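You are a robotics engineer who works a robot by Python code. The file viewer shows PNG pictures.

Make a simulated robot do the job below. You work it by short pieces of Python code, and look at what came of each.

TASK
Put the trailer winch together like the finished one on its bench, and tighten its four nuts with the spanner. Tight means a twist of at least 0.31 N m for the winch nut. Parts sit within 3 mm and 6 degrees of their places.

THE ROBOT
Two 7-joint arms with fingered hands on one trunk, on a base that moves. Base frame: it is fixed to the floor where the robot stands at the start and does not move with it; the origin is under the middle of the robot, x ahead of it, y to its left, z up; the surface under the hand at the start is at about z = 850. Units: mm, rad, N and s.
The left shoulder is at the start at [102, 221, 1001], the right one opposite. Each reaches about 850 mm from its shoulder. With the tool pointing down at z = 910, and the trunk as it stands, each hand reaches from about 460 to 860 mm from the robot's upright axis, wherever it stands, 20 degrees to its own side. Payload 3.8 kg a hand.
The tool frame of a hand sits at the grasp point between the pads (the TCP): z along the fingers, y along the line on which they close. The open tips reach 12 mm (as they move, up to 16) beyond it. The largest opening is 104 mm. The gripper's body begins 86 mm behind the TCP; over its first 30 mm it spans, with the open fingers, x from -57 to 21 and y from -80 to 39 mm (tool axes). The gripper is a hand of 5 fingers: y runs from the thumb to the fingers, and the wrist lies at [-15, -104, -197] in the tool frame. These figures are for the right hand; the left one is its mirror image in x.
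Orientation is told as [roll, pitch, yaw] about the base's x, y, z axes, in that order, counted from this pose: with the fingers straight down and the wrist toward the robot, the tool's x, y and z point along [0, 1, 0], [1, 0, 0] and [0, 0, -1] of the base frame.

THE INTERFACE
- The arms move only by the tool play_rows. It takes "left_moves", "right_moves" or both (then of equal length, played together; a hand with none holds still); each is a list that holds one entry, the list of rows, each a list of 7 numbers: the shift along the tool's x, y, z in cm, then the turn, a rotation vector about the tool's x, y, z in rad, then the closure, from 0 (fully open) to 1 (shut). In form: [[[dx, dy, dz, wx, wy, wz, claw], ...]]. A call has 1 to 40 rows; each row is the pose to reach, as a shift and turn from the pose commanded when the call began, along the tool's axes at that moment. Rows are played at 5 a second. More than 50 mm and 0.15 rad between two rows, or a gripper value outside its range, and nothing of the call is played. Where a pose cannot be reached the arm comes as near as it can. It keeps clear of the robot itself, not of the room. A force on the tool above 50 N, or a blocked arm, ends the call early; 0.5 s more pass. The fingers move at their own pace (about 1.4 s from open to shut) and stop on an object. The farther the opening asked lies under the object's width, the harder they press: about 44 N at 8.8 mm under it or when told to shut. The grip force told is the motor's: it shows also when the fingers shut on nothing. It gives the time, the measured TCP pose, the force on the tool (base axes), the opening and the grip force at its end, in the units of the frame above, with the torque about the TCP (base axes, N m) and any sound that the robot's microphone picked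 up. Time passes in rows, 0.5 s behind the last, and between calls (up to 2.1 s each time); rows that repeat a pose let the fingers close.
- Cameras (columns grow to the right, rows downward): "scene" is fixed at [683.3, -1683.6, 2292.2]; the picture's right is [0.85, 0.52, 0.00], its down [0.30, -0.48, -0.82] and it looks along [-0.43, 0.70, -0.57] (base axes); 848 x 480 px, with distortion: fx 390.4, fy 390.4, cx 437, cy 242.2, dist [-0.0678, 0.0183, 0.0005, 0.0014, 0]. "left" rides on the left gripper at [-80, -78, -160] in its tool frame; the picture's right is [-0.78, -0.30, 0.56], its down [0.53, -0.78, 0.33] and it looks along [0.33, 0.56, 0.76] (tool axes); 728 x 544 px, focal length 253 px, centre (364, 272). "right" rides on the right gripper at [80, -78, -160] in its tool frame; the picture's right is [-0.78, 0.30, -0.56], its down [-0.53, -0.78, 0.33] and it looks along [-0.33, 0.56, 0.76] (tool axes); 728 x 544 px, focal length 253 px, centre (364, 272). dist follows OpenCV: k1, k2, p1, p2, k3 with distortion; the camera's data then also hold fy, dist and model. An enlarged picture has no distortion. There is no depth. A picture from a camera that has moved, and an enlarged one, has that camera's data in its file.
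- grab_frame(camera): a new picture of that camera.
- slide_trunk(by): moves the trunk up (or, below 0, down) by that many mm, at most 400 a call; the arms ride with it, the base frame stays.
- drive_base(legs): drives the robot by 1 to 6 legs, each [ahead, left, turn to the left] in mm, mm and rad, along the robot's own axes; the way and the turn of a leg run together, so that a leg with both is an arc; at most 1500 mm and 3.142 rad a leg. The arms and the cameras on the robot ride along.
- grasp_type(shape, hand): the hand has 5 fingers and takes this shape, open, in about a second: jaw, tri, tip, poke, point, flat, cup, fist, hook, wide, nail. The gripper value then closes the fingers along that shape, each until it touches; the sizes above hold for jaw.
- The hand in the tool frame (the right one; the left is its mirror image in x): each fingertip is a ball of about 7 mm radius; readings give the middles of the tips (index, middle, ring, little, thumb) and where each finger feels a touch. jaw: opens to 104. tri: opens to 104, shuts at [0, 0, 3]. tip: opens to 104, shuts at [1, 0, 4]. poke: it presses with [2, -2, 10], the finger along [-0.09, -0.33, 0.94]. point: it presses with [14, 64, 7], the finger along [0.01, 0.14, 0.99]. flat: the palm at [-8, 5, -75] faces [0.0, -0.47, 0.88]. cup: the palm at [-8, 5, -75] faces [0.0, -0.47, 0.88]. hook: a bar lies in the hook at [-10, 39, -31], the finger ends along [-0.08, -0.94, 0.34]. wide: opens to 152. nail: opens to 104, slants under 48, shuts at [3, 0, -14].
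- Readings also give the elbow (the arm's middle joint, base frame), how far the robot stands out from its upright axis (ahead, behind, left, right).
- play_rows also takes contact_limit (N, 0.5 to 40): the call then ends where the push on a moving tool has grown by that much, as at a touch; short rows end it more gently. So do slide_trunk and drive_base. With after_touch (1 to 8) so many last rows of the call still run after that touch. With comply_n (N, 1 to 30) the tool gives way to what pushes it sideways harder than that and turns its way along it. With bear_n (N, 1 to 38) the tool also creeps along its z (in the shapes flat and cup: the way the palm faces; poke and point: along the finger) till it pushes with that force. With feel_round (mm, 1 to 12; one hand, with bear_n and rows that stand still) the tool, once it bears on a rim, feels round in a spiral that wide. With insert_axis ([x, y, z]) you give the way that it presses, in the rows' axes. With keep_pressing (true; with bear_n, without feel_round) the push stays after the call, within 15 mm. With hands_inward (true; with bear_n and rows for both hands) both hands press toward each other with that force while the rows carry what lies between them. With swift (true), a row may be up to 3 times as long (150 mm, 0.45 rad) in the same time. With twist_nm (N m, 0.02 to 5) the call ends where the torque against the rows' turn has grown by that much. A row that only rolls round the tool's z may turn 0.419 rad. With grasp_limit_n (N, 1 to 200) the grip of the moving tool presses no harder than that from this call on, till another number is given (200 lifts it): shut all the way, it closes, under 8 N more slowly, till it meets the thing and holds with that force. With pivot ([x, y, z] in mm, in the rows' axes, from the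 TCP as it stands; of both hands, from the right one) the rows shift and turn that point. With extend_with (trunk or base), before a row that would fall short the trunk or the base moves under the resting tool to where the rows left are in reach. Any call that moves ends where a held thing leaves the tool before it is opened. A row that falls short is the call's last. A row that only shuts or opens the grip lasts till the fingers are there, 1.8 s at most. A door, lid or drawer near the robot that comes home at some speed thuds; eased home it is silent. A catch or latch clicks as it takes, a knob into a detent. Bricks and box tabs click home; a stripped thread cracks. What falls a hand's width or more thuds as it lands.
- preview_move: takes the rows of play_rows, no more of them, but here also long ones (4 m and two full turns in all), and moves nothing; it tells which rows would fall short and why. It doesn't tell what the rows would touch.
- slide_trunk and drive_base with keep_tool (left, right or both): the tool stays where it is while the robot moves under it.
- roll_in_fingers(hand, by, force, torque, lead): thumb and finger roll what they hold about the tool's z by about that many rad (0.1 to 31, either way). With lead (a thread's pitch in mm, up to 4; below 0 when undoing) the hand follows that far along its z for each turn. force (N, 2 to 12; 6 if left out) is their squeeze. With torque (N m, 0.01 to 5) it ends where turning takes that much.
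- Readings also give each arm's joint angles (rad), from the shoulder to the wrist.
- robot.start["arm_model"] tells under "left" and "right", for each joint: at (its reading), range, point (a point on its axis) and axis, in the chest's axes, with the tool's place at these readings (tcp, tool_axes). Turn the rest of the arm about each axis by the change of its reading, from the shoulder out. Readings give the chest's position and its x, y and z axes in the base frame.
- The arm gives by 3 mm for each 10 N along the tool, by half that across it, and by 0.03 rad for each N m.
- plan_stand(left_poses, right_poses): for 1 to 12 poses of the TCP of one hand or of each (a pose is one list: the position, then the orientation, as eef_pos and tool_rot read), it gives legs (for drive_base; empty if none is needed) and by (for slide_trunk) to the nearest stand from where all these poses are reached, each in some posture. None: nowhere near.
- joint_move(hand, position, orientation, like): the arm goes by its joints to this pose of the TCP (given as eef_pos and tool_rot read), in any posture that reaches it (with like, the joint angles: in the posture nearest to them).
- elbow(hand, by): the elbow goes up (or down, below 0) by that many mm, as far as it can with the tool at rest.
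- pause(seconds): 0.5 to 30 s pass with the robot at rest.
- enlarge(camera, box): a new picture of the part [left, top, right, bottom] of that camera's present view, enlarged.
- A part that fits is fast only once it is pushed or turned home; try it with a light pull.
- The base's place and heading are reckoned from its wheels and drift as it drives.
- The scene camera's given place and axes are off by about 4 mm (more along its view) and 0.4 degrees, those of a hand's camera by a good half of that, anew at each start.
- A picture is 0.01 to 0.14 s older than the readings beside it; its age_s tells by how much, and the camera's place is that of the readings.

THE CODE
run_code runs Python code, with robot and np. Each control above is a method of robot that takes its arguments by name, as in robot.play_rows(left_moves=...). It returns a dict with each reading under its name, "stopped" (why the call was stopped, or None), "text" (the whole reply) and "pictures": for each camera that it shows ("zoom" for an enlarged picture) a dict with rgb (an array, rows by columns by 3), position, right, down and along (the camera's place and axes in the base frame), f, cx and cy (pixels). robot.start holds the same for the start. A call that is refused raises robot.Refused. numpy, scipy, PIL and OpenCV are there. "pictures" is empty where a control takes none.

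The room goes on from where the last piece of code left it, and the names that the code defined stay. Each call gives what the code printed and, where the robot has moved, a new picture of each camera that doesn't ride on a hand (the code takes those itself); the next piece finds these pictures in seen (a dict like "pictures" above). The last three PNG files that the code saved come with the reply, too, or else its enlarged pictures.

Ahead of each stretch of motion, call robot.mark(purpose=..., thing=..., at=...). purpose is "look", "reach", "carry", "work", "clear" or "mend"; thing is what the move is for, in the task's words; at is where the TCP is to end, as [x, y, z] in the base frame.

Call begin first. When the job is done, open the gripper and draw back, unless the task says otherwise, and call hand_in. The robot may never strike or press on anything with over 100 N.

Request:
begin()

```text
The code runs in /workdir/runs/start0.
time: 0.0
left_eef_pos: [595.8, 162.4, 1232.7]
left_tool_rot: [-0.001, 0.002, -0.001]
left_wrist_force: [0.2, -1.2, 0.0]
left_wrist_torque: [-0.02, 0.0, 0.0]
left_gripper_width: 103.8
left_gripper_force: 0.1
left_shape: jaw
left_fingertips: [[-6.4, 58.5, 3.3], [11.3, 58.8, 3.5], [27.7, 59.7, -0.7], [43.3, 56.9, -18.4], [-0.3, -58.7, 1.9]]
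left_joint angles: [2.419, 0.304, -0.853, 0.927, 1.023, -2.011, 0.452]
left_elbow: [340.0, 285.2, 1159.0]
right_eef_pos: [522.8, -209.2, 1176.3]
right_tool_rot: [0.001, 0.003, 0.0]
right_wrist_force: [1.0, -0.8, -0.6]
right_wrist_torque: [0.02, -0.01, -0.02]
right_gripper_width: 103.4
right_gripper_force: 0.1
right_shape: jaw
right_fingertips: [[6.7, 57.6, 2.2], [-10.5, 59.0, 4.0], [-27.8, 59.2, 0.7], [-42.8, 57.5, -19.3], [0.1, -58.6, 2.0]]
right_joint angles: [2.363, 0.737, -0.998, 1.529, -1.738, 2.009, -2.426]
right_elbow: [301.9, -397.6, 1116.9]
trunk travel left (down, up): [-100.0, 356.0]
robot x, y, heading: [4.2, 2.3, -0.001]
stands out: [672.0, 316.0, 365.0, 478.0]
chest position: [64.1, 0.5, 1014.4]
chest axes: [[0.9458, 0.0, -0.3246], [0.0, 1.0, 0.0], [0.3246, 0.0, 0.9458]]
at 0 s; pictures: scene
```

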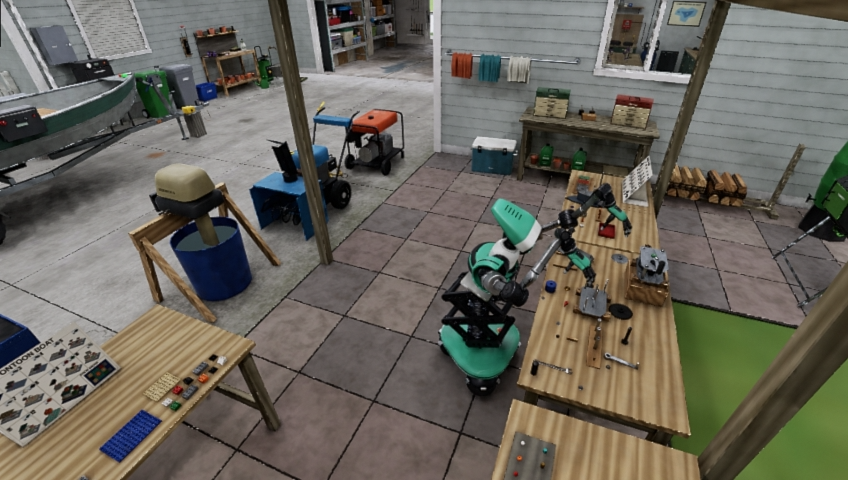

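```python
from PIL import Image
import json
print(robot.start.keys())
print(robot.start["arm_model"])
def save(p,name): Image.fromarray(np.asarray(p['rgb']).astype(np.uint8)).save(name)
z=robot.enlarge(camera="scene",box=[520,220,690,400]); save(z['pictures']['zoom'],'a.png')
print({k:v for k,v in z['pictures']['zoom'].items() if k!='rgb'}, z['pictures']['zoom']['rgb'].shape)
l=robot.grab_frame(camera="left"); save(l['pictures']['left'],'b.png')
r=robot.grab_frame(camera="right"); save(r['pictures']['right'],'c.png')
print({k:v for k,v in l['pictures']['left'].items() if k!='rgb'})
print({k:v for k,v in r['pictures']['right'].items() if k!='rgb'})
print(r.keys())
```

```text
dict_keys(['stopped', 'text', 'time', 'left_eef_pos', 'left_tool_rot', 'left_wrist_force', 'left_wrist_torque', 'left_gripper_width', 'left_gripper_force', 'left_shape', 'left_fingertips', 'left_joint angles', 'left_elbow', 'right_eef_pos', 'right_tool_rot', 'right_wrist_force', 'right_wrist_torque', 'right_gripper_width', 'right_gripper_force', 'right_shape', 'right_fingertips', 'right_joint angles', 'right_elbow', 'trunk travel left (down, up)', 'robot x, y, heading', 'stands out', 'chest position', 'chest axes', 'pictures', 'arm_model'])
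{'left': {'at': [2.41955, 0.30386, -0.85382, 0.92607, 1.02329, -2.0101, 0.45169], 'range': [[-1.15192, 2.96706], [-0.40143, 2.56563], [-2.56563, 2.56563], [0.03491, 2.51327], [-2.86234, 2.86234], [-2.00713, 2.00713], [-3.00197, 3.00197]], 'point': [[39.5, 152.1, 0.2], [39.5, 221.1, 0.2], [94.8, 247.3, 62.9], [213.5, 287.2, 227.2], [245.4, 265.6, 329.2], [268.5, 177.6, 532.7], [314.1, 177.6, 501.9]], 'axis': [[0.0, -1.0, 0.0], [-0.7507, 0.0, 0.6607], [-0.6304, -0.2993, -0.7163], [0.6958, -0.627, -0.3504], [-0.1038, 0.395, -0.9128], [-0.2445, -0.8997, -0.3615], [-0.8284, 0.0001, 0.5601]], 'slides': [False, False, False, False, False, False, False], 'tcp': [431.3, 162.5, 380.1], 'tool_axes': [[0.0, 1.0, -0.0001], [0.9459, 0.0, 0.3245], [0.3245, -0.0001, -0.9459]]}, 'right': {'at': [2.36387, 0.73705, -0.99763, 1.52978, -1.73905, 2.00975, -2.42548], 'range': [[-1.15192, 2.96706], [-0.40143, 2.56563], [-2.56563, 2.56563], [0.03491, 2.51327], [-2.86234, 2.86234], [-2.00713, 2.00713], [-3.00197, 3.00197]], 'point': [[39.5, -152.1, 0.2], [39.5, -221.1, 0.2], [85.0, -280.0, 46.4], [191.5, -398.9, 177.5], [210.0, -357.2, 276.5], [216.9, -224.7, 455.8], [262.4, -224.7, 424.9]], 'axis': [[0.0, -1.0, 0.0], [0.7128, 0.0, -0.7013], [0.5193, -0.672, 0.5279], [-0.8545, -0.4016, 0.3294], [0.0307, 0.594, 0.8039], [-0.3681, 0.7545, -0.5434], [0.8282, 0.0003, -0.5605]], 'slides': [False, False, False, False, False, False, False], 'tcp': [379.6, -209.6, 303.0], 'tool_axes': [[-0.0002, 1.0, 0.0003], [0.946, 0.0001, 0.3241], [0.3241, 0.0003, -0.946]]}}
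{'position': array([  683.3, -1683.6,  2292.2]), 'right': array([0.8535, 0.5211, 0.    ]), 'down': array([ 0.2953, -0.4836, -0.824 ]), 'along': array([-0.4294,  0.7032, -0.5666]), 'f': 1012.1, 'cx': -22.4, 'cy': 59.1, 'age_s': 0.096} (482, 848, 3)
{'position': array([ 518. ,   82.2, 1393.5]), 'right': array([-0.2966, -0.776 , -0.5566]), 'down': array([-0.7766,  0.5352, -0.3323]), 'along': array([ 0.5558,  0.3337, -0.7614]), 'f': 252.9, 'cx': 364.0, 'cy': 272.0, 'age_s': 0.088}
{'position': array([ 445.1, -129. , 1338.1]), 'right': array([ 0.2966, -0.7759,  0.5567]), 'down': array([-0.7763, -0.5355, -0.3326]), 'along': array([ 0.5562, -0.3336, -0.7612]), 'f': 252.9, 'cx': 364.0, 'cy': 272.0, 'age_s': 0.1}
dict_keys(['stopped', 'text', 'taken', 'pictures'])
at 0 s; pictures: a.png, b.png, c.png
```

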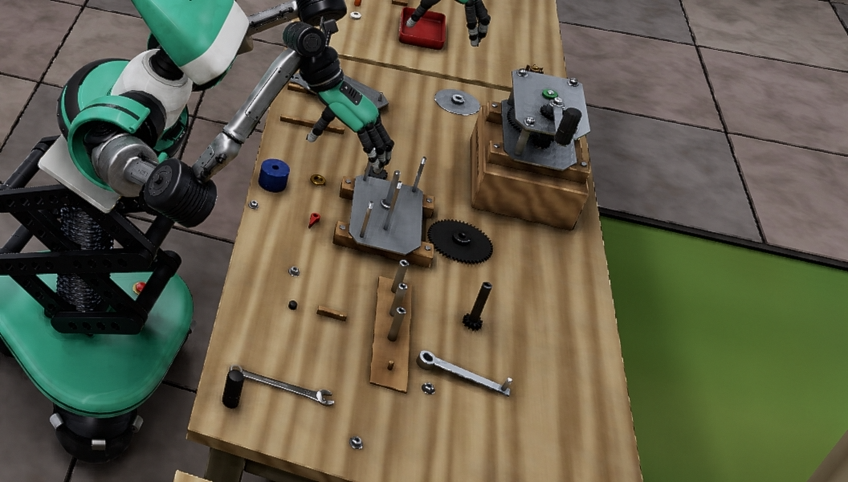

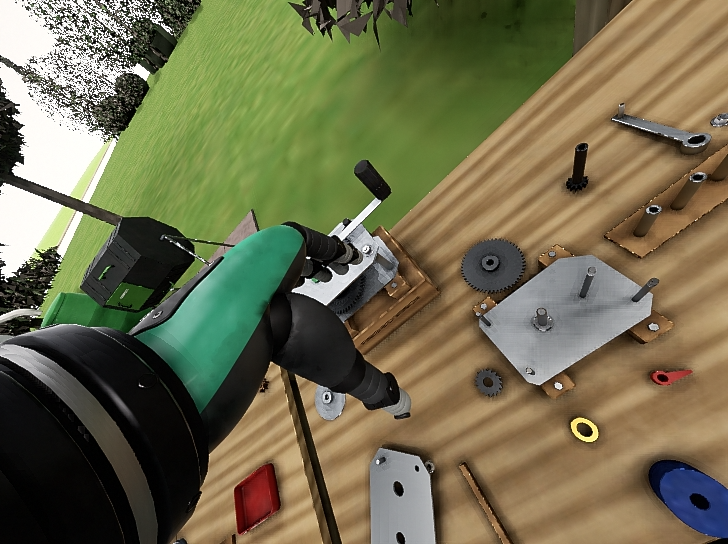

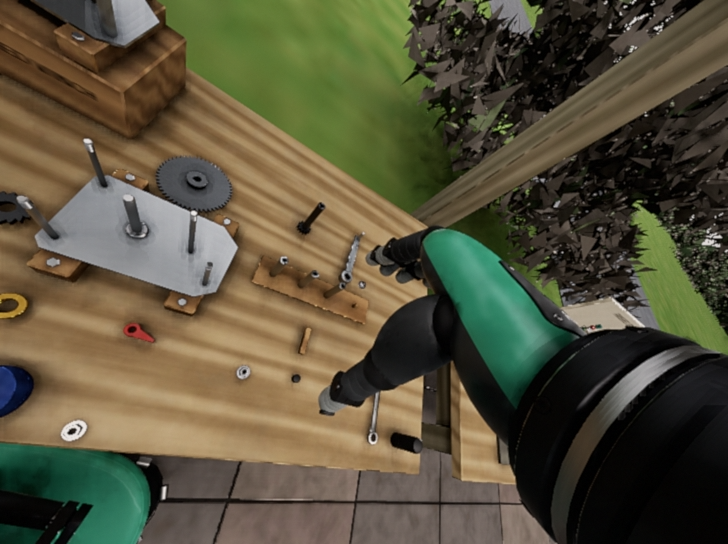

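```python
Z={}
def zoom(cam,box,name,up=1):
    z=robot.enlarge(camera=cam,box=box)['pictures']['zoom']; Z[name]=z
    im=Image.fromarray(np.asarray(z['rgb']).astype(np.uint8))
    if up!=1: im=im.resize((int(im.width*up),int(im.height*up)),Image.LANCZOS)
    im.save(name+'.png'); print(name,z['rgb'].shape,z['f'],z['cx'],z['cy']); return z
zoom('scene',[610,235,700,310],'s1',1.5)
zoom('scene',[530,230,640,310],'s2',1.5)
zoom('scene',[520,300,660,400],'s3',1.5)
```

```text
s1 (482, 848, 3) 2439.3 -966.6 46.6
s2 (482, 848, 3) 2311.5 -463.4 73.5
s3 (482, 848, 3) 1805.1 -298.2 -268.3
at 0 s; pictures: s1.png, s2.png, s3.png
```

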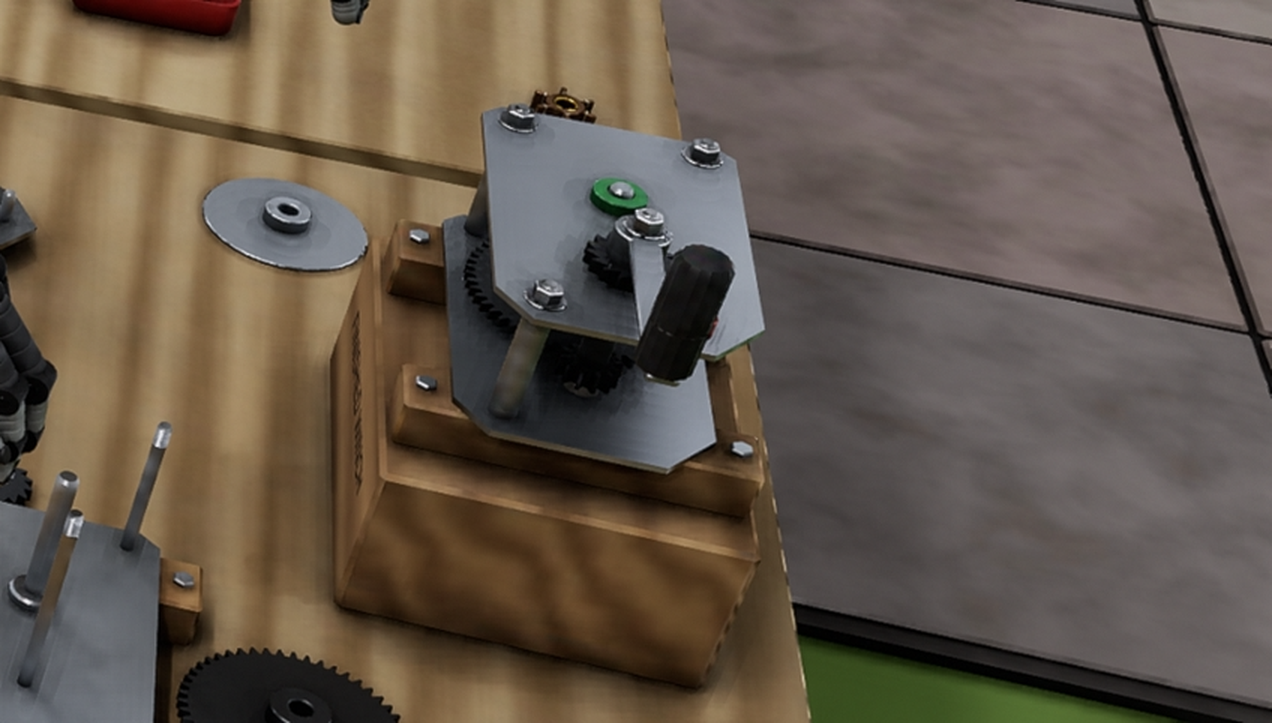

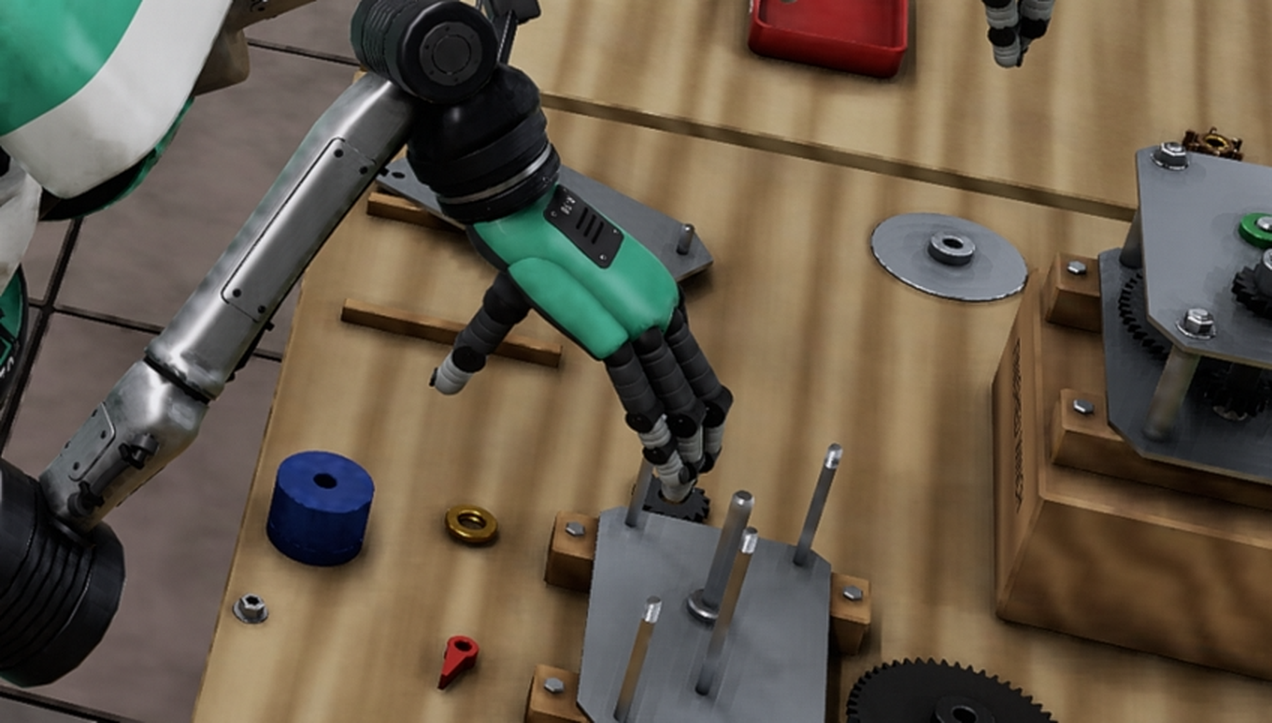

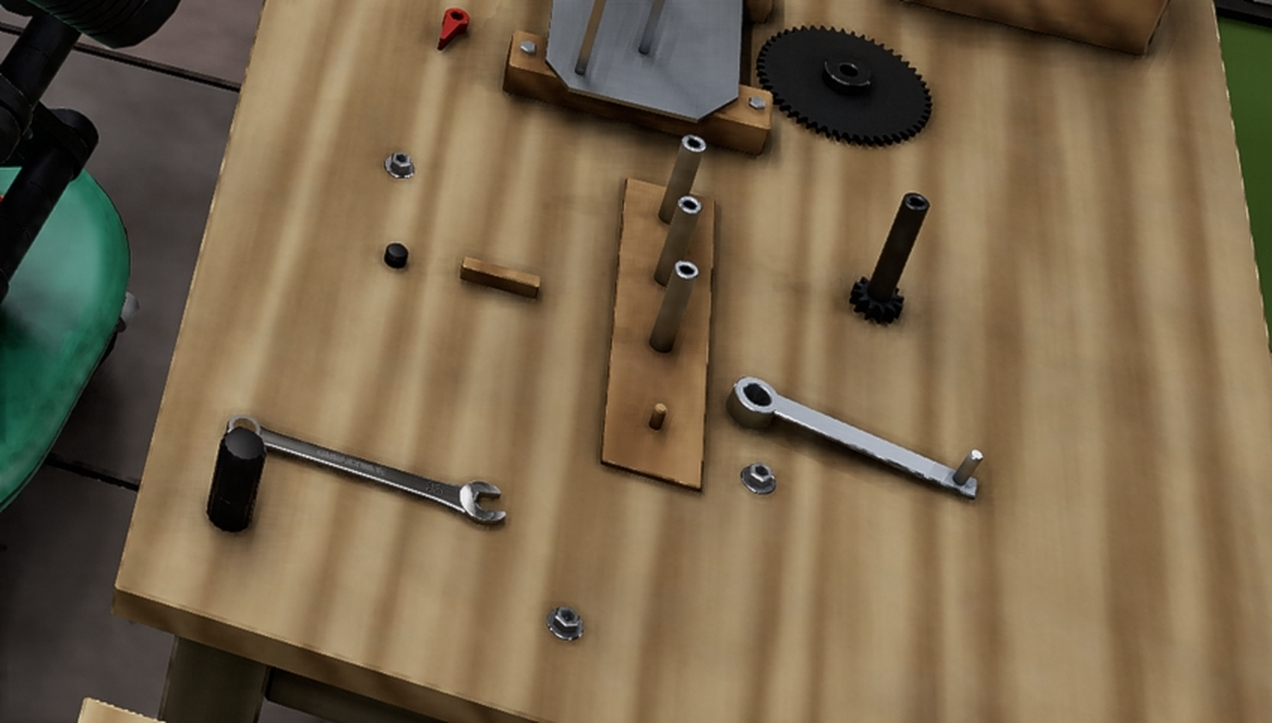

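```python
zoom('scene',[555,145,675,240],'s4',1.5)
zoom('left',[260,150,460,360],'l1',1.5)
zoom('left',[440,220,700,460],'l2',1.5)
```

```text
s4 (482, 848, 3) 1926.6 -470.7 492.6
l1 (544, 728, 3) 655.2 374.4 316.0
l2 (544, 728, 3) 573.3 -97.1 117.9
at 0 s; pictures: s4.png, l1.png, l2.png
```

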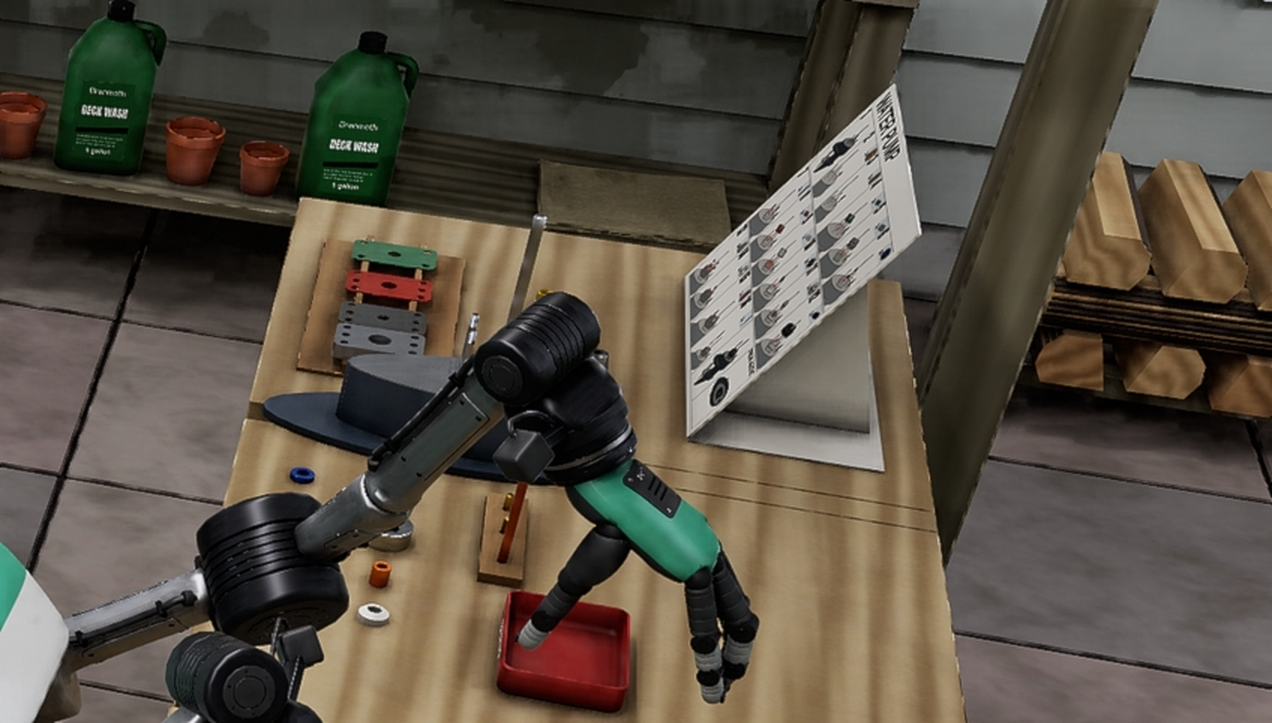

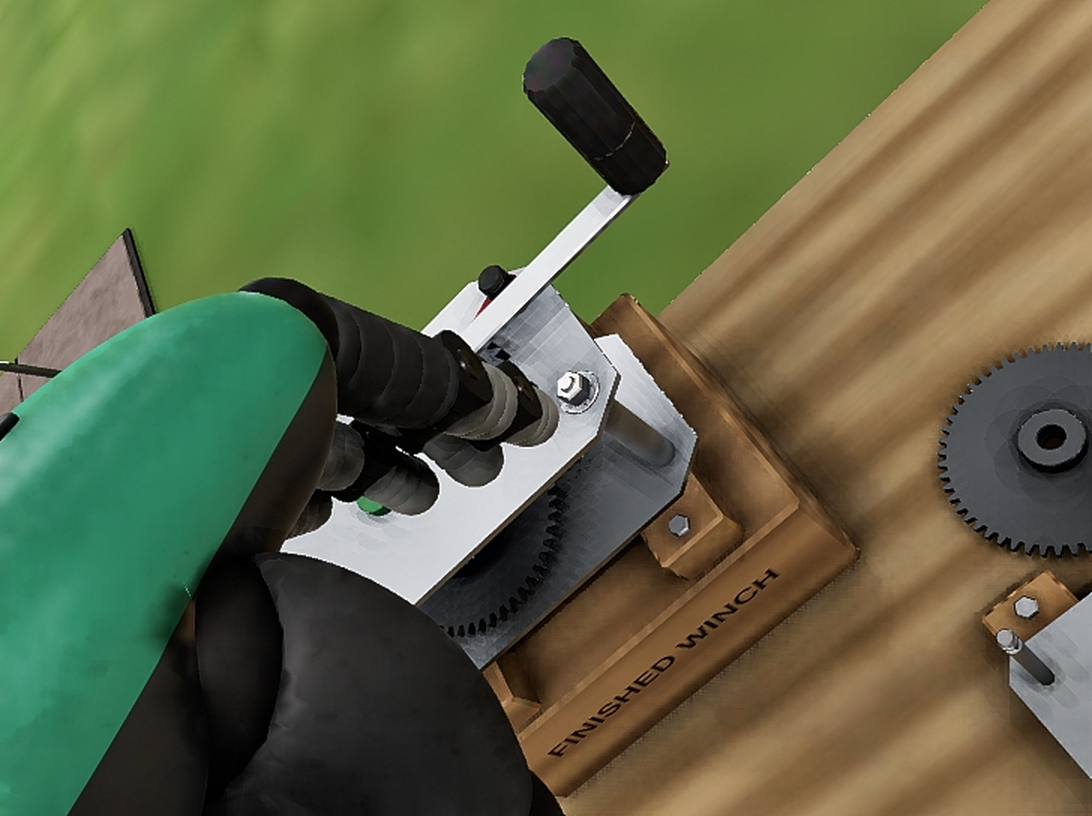

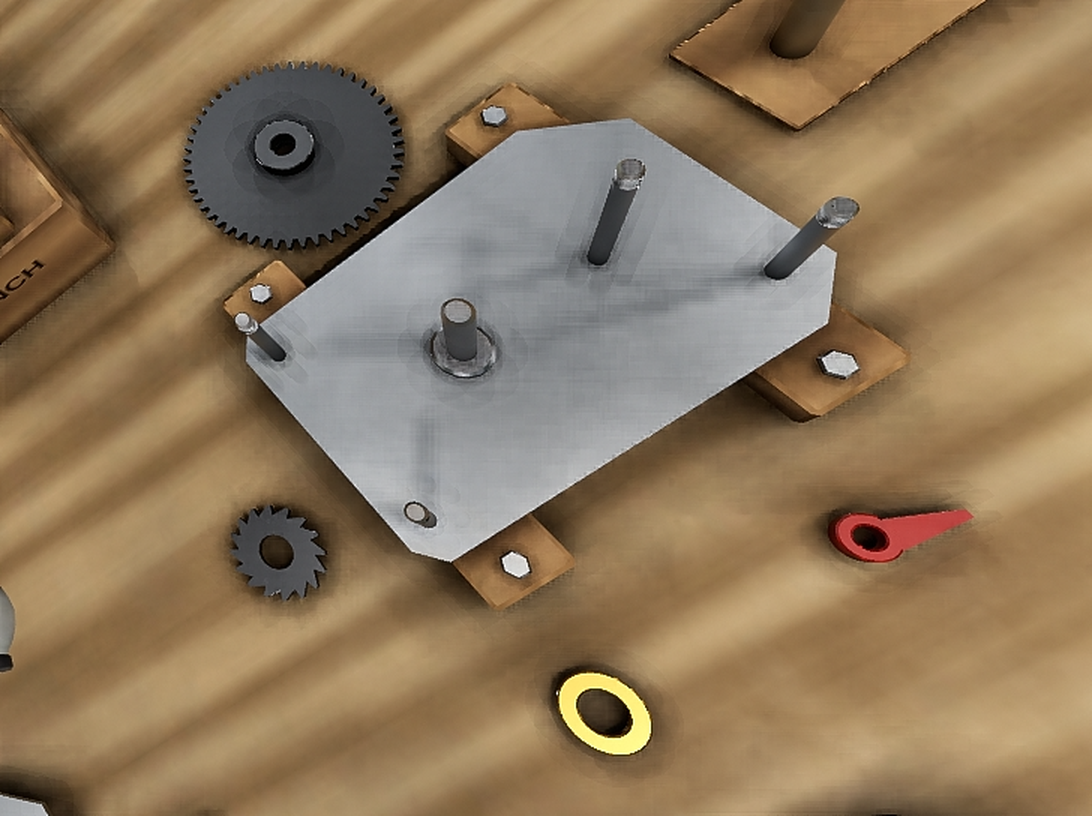

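```python
zoom('left',[280,370,540,544],'l3',1.5)
zoom('right',[0,120,260,350],'r1',1.5)
zoom('right',[220,180,440,470],'r2',1.5)
```

```text
l3 (544, 728, 3) 708.2 235.2 -217.6
r1 (544, 728, 3) 598.3 860.9 359.5
r2 (544, 728, 3) 474.5 427.8 172.6
at 0 s; pictures: l3.png, r1.png, r2.png
```

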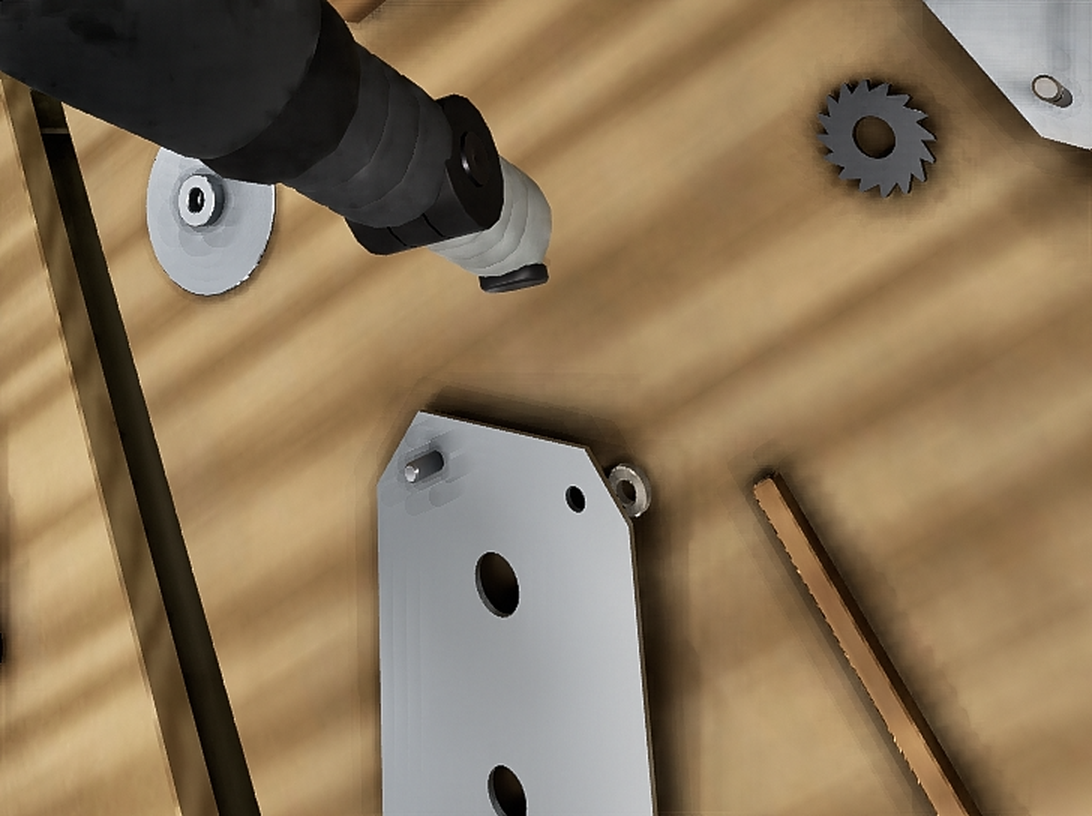

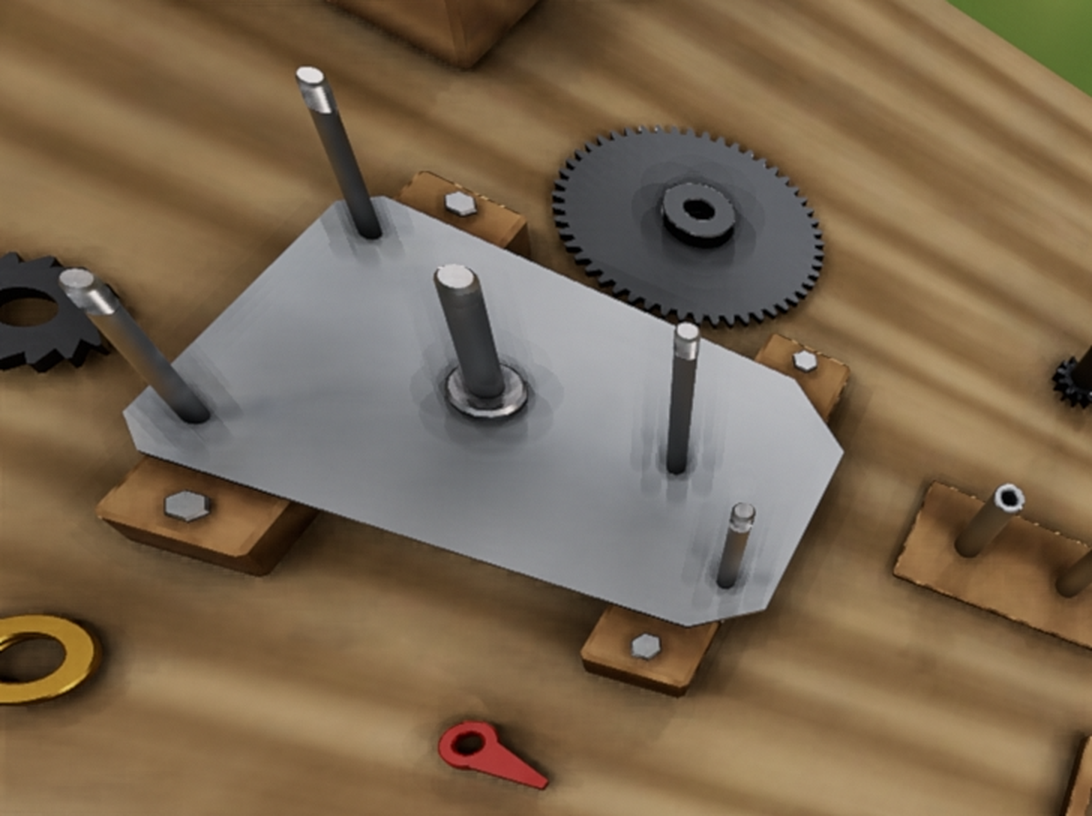

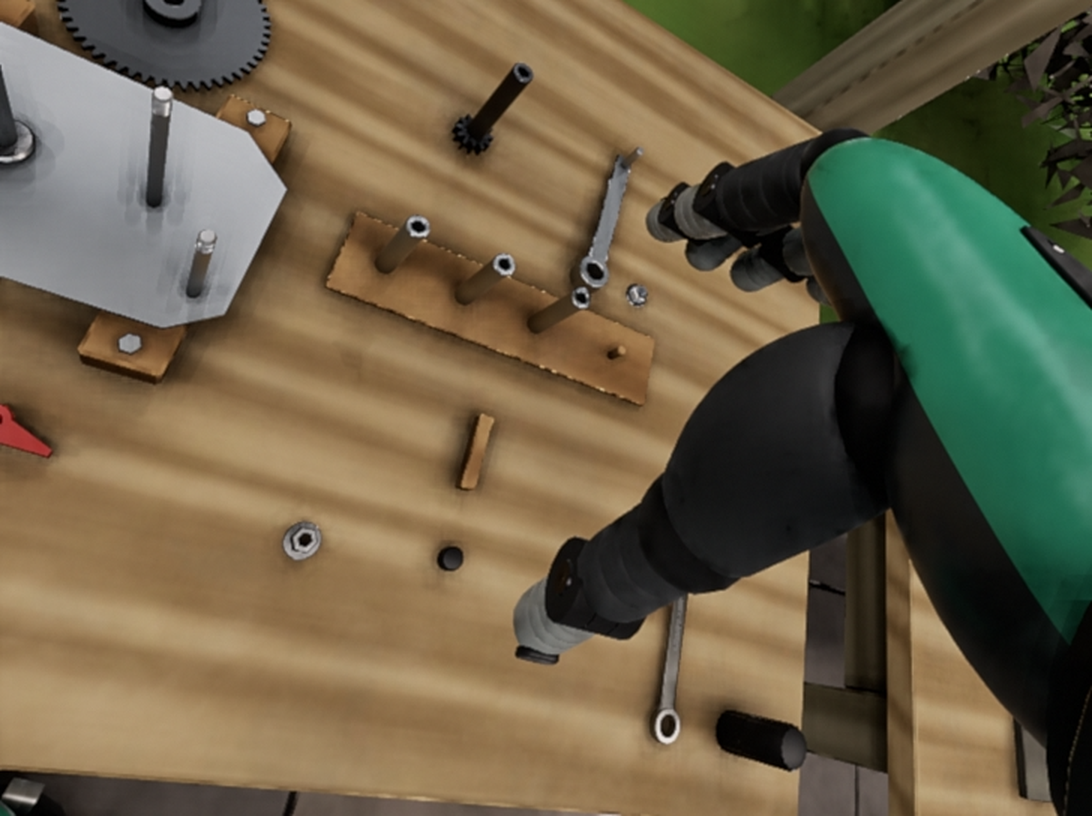

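```python
import cv2
def ray(p,u,v):
    d=np.array(p['along'])+ (u-p['cx'])/p['f']*np.array(p['right'])+(v-p['cy'])/p['f']*np.array(p['down'])
    return np.array(p['position'],float), d/np.linalg.norm(d)
def onz(p,u,v,z):
    o,d=ray(p,u,v); return o+d*(z-o[2])/d[2]
def proj(p,X):
    X=np.asarray(X,float)-np.array(p['position'])
    a=X@np.array(p['along'])
    return np.stack([p['cx']+p['f']*(X@np.array(p['right']))/a, p['cy']+p['f']*(X@np.array(p['down']))/a],-1)
def tri(obs):
    A=np.zeros((3,3));b=np.zeros(3)
    for p,u,v in obs:
        o,d=ray(p,u,v);M=np.eye(3)-np.outer(d,d);A+=M;b+=M@o
    X=np.linalg.solve(A,b)
    res=[np.linalg.norm((np.eye(3)-np.outer(ray(p,u,v)[1],ray(p,u,v)[1]))@(X-ray(p,u,v)[0])) for p,u,v in obs]
    return X,np.round(res,2)
zoom('scene',[635,243,675,288],'s5',1.5)
zoom('left',[300,200,400,280],'l5',1.5)
zoom('right',[0,0,200,140],'r5',1.5)
```

```text
s5 (482, 848, 3) 4087.5 -1901.0 -7.6
l5 (544, 728, 3) 1720.0 459.2 489.6
r5 (544, 728, 3) 920.7 1325.0 990.1
at 0 s; pictures: s5.png, l5.png, r5.png
```

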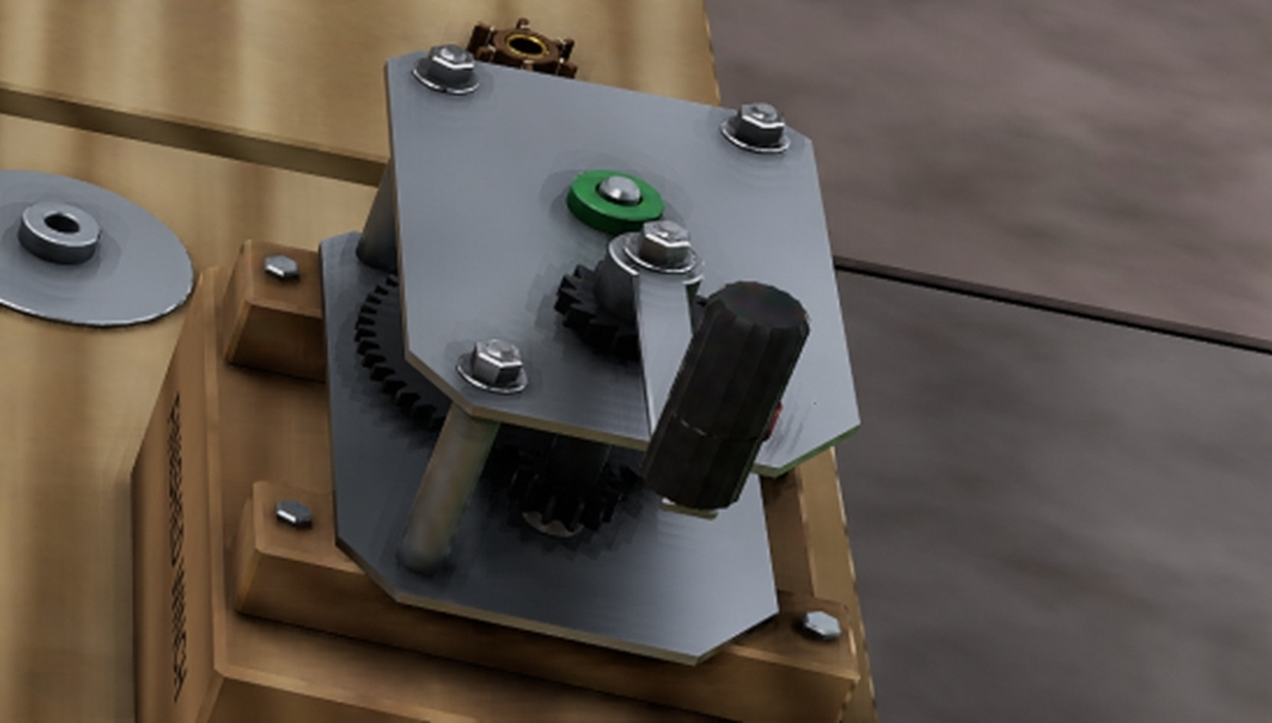

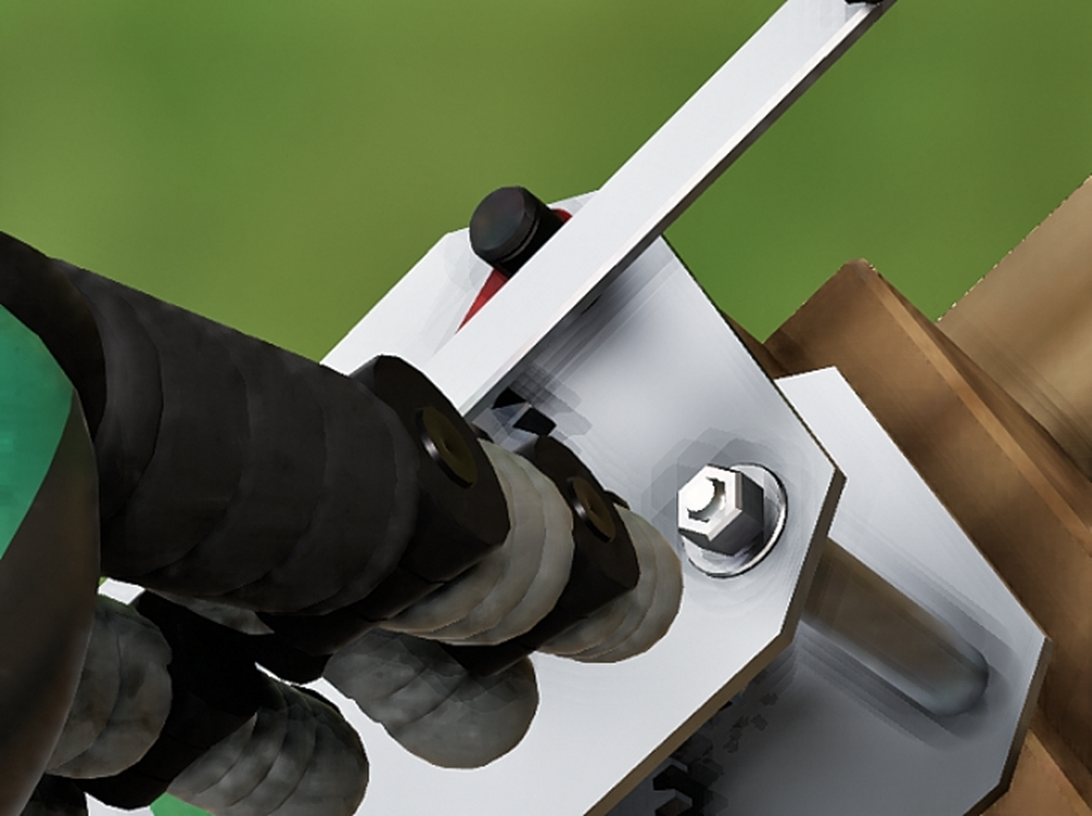

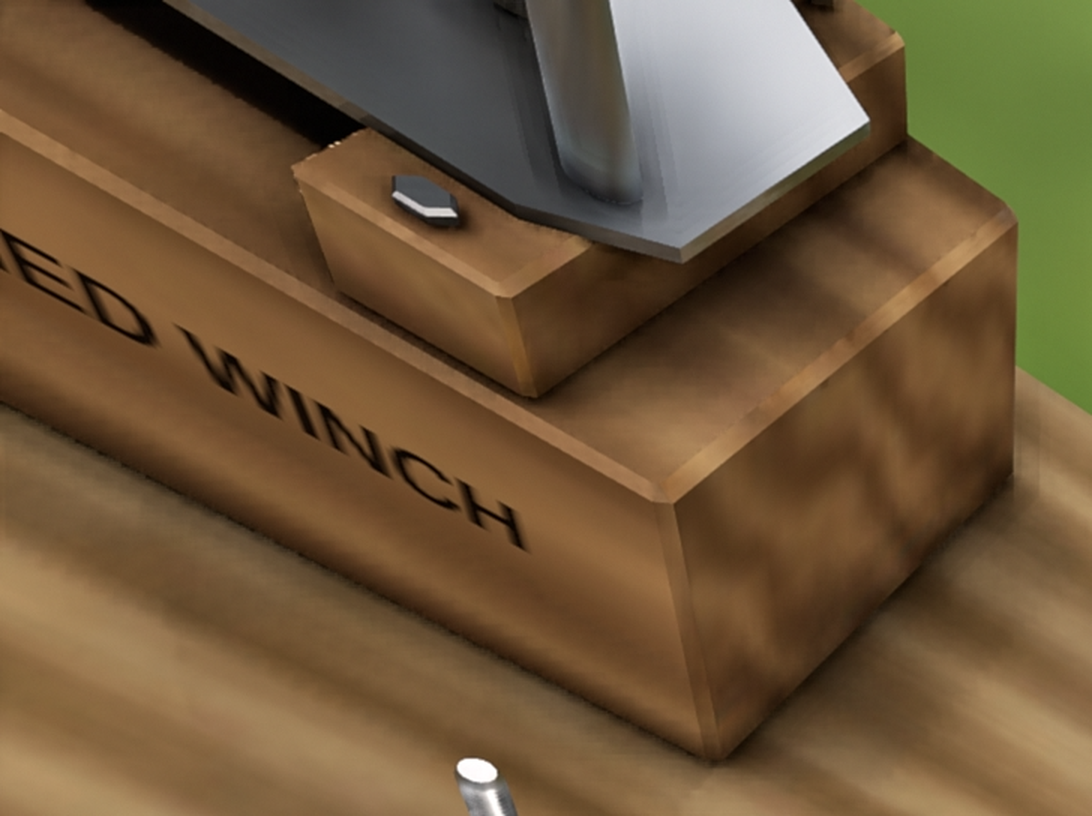

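```python
zoom('scene',[545,235,610,280],'s6',1.5)
zoom('left',[540,380,728,544],'l6',1.5)
zoom('right',[0,280,280,480],'r6',1.5)
```

```text
s6 (482, 848, 3) 4135.4 -1077.0 77.1
l6 (544, 728, 3) 839.0 -479.4 -358.2
r6 (544, 728, 3) 657.6 946.4 -8.8
at 0 s; pictures: s6.png, l6.png, r6.png
```

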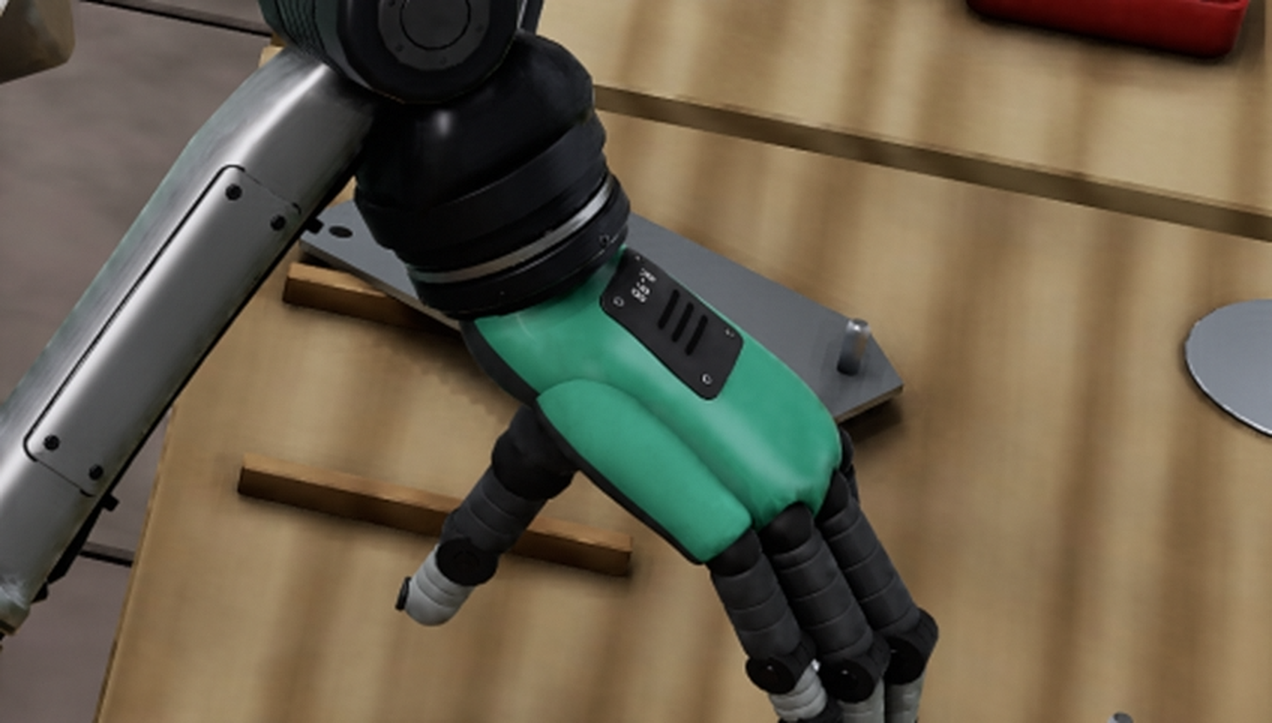

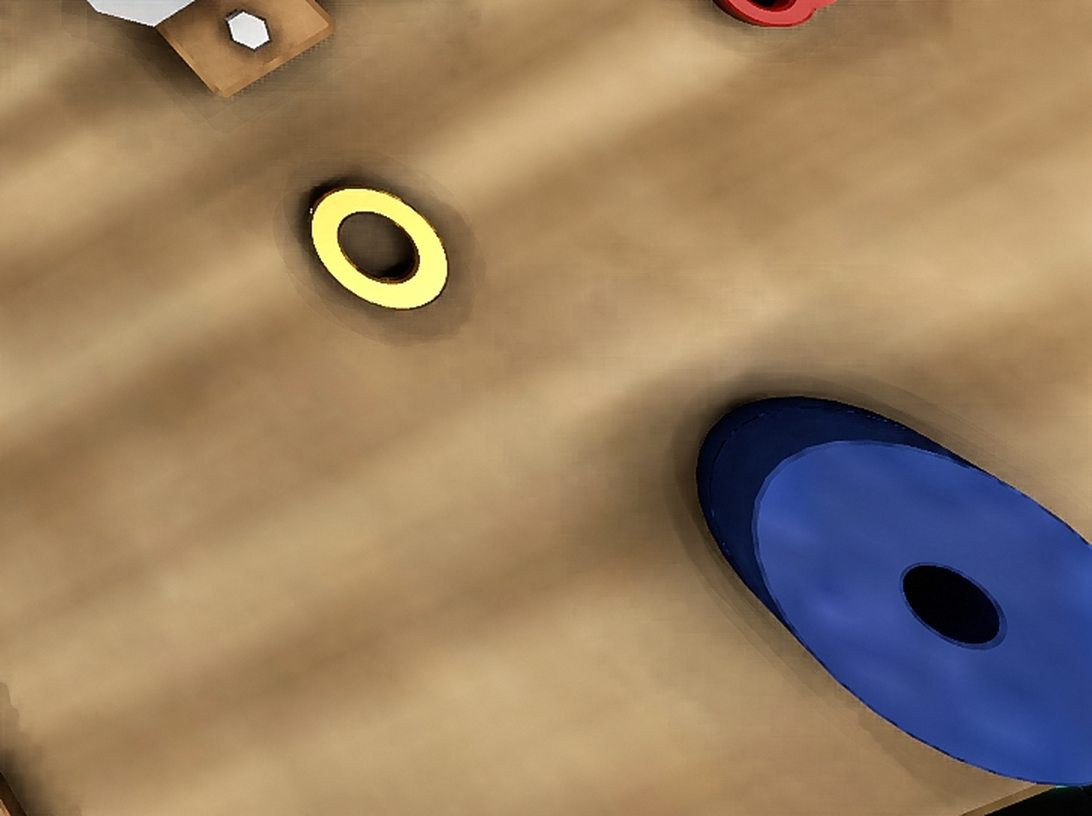

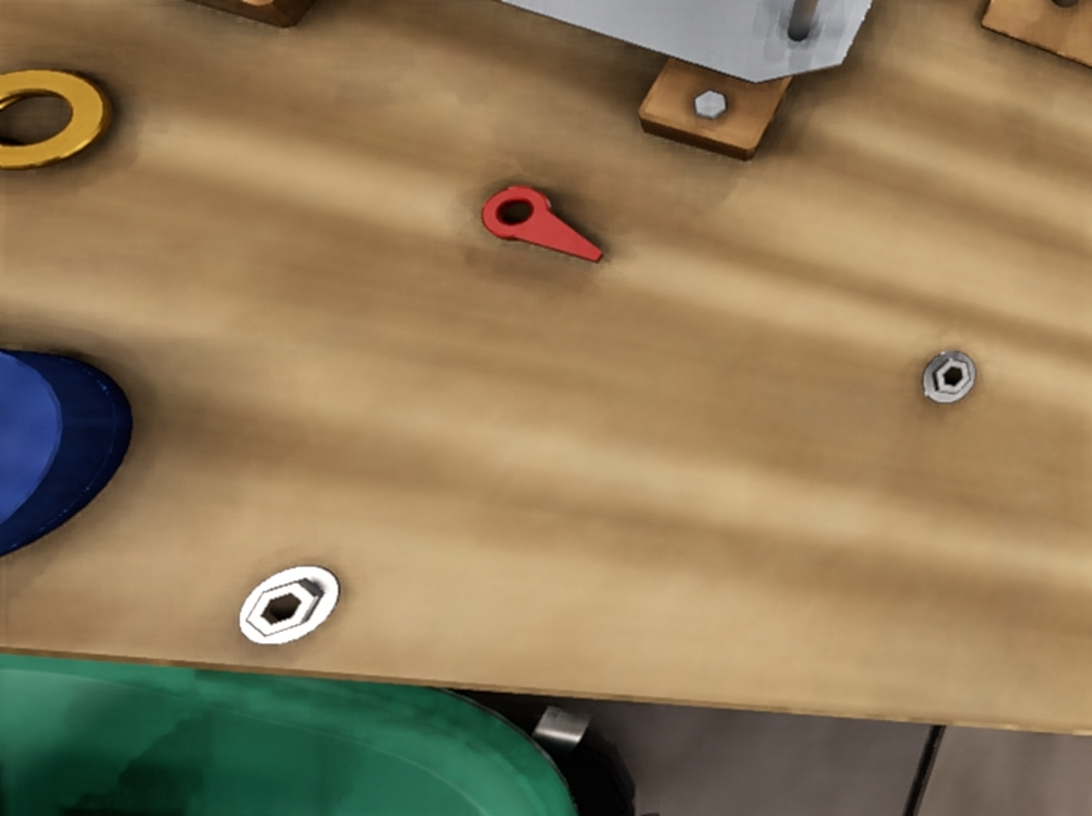

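```python
def P(name,u,v,up=1.5): return (Z[name],(u+0.5)/up-0.5,(v+0.5)/up-0.5)
feat={
'studA_top':[P('l2',243,320),P('r1',311,75),P('s2',835,448)],
'studB_top':[P('l2',417,512),P('r1',77,277)],
'axle_top':[P('l2',457,310),P('r1',455,275),P('s2',743,496)],
'pin_top':[P('l2',630,168),P('r1',687,331),P('s2',751,532)],
'studC_top':[P('l2',842,208),P('r1',742,511),P('s2',654,601)],
'bolt1':[P('l2',261,293),P('r1',460,202),P('s2',852,593)],
'bolt2':[P('l2',515,564),P('r1',186,505),P('s2',574,528)],
'bolt3':[P('l2',838,364),P('r1',645,647),P('s2',554,685)],
'bolt4':[P('l2',494,116),P('r1',805,360),P('s3',757,102)],
'gearhub':[P('l2',283,145),P('r1',698,209),P('s3',848,70)],
'pawl':[P('l2',870,538),P('r1',468,742),P('s2',462,646)],
'platecornerA':[P('l2',632,119),P('r1',843,453),P('s3',699,117)],
}
for k,v in feat.items():
    X,r=tri(v); X2,r2=tri(v[:2]); print(k,X.round(1),r,'| hands',X2.round(1),r2)
def ortho(p,x0,x1,y0,y1,z,s=2.0,grid=50):
    xs=np.arange(x1,x0,-1/s); ys=np.arange(y1,y0,-1/s)
    Xg,Yg=np.meshgrid(xs,ys,indexing='ij')
    uv=proj(p,np.stack([Xg,Yg,np.full_like(Xg,z)],-1)).astype(np.float32)
    im=cv2.remap(np.asarray(p['rgb']).astype(np.uint8),uv[...,0],uv[...,1],cv2.INTER_CUBIC)
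    im=np.ascontiguousarray(im)
    if grid:
        for x in np.arange(np.ceil(x0/grid)*grid,x1,grid):
            r=int(round((x1-x)*s)); cv2.line(im,(0,r),(12,r),(255,0,0),1); cv2.putText(im,'%g'%x,(14,r+4),0,0.4,(255,0,0),1)
            for y in np.arange(np.ceil(y0/grid)*grid,y1,grid):
                c=int(round((y1-y)*s)); cv2.drawMarker(im,(c,r),(0,255,255),cv2.MARKER_CROSS,5,1)
        for y in np.arange(np.ceil(y0/grid)*grid,y1,grid):
            c=int(round((y1-y)*s)); cv2.line(im,(c,0),(c,12),(255,0,0),1); cv2.putText(im,'%g'%y,(c-12,24),0,0.4,(255,0,0),1)
    return im
zs=zoom('scene',[515,225,700,410],'sall')
Image.fromarray(ortho(zs,280,1100,-700,500,850,1.2)).save('o1.png')
L0=l['pictures']['left'];R0=r0=robot.grab_frame(camera='right')['pictures']['right']
Image.fromarray(ortho(L0,280,1100,-700,500,850,1.2)).save('o2.png')
Image.fromarray(ortho(R0,280,1100,-700,500,850,1.2)).save('o3.png')
```

```text
studA_top [633.3 109.1 981.5] [2.48 2.3  2.06] | hands [633.8 109.5 977.9] [1.97 1.97]
studB_top [539.7  92.9 979.2] [2.23 2.23] | hands [539.7  92.9 979.2] [2.23 2.23]
axle_top [597.7  37.7 981.9] [1.88 1.79 1.29] | hands [598.   37.7 979. ] [1.54 1.54]
pin_top [ 609.8  -31.1 1012.3] [2.12 1.45 1.73] | hands [ 609.6  -31.5 1010.5] [1.52 1.52]
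studC_top [575.1 -76.  980.2] [2.38 1.29 1.54] | hands [574.5 -76.3 979.7] [1.74 1.74]
bolt1 [666.5  99.9 891.6] [2.49 1.68 1.75] | hands [666.4  99.9 889.7] [1.9 1.9]
bolt2 [511.9  72.8 892. ] [2.34 2.57 0.59] | hands [512.1  73.3 888.5] [2.31 2.31]
bolt3 [536.7 -68.1 890.8] [2.41 1.54 1.09] | hands [536.2 -68.3 890.5] [1.95 1.95]
bolt4 [691.3 -41.  891. ] [2.83 1.15 2.18] | hands [690.  -41.3 891.5] [1.84 1.84]
gearhub [741.5  45.2 875.6] [2.76 1.15 2.69] | hands [740.4  44.7 875.1] [1.62 1.62]
pawl [480.3 -38.8 870.1] [2.8  2.73 0.16] | hands [480.2 -38.8 871.3] [2.75 2.75]
platecornerA [658.2 -81.1 893.2] [3.12 1.16 3.14] | hands [656.8 -81.6 892.7] [1.74 1.74]
sall (482, 848, 3) 982.0 -16.9 44.6
at 0 s; pictures: o1.png, o2.png, o3.png
```

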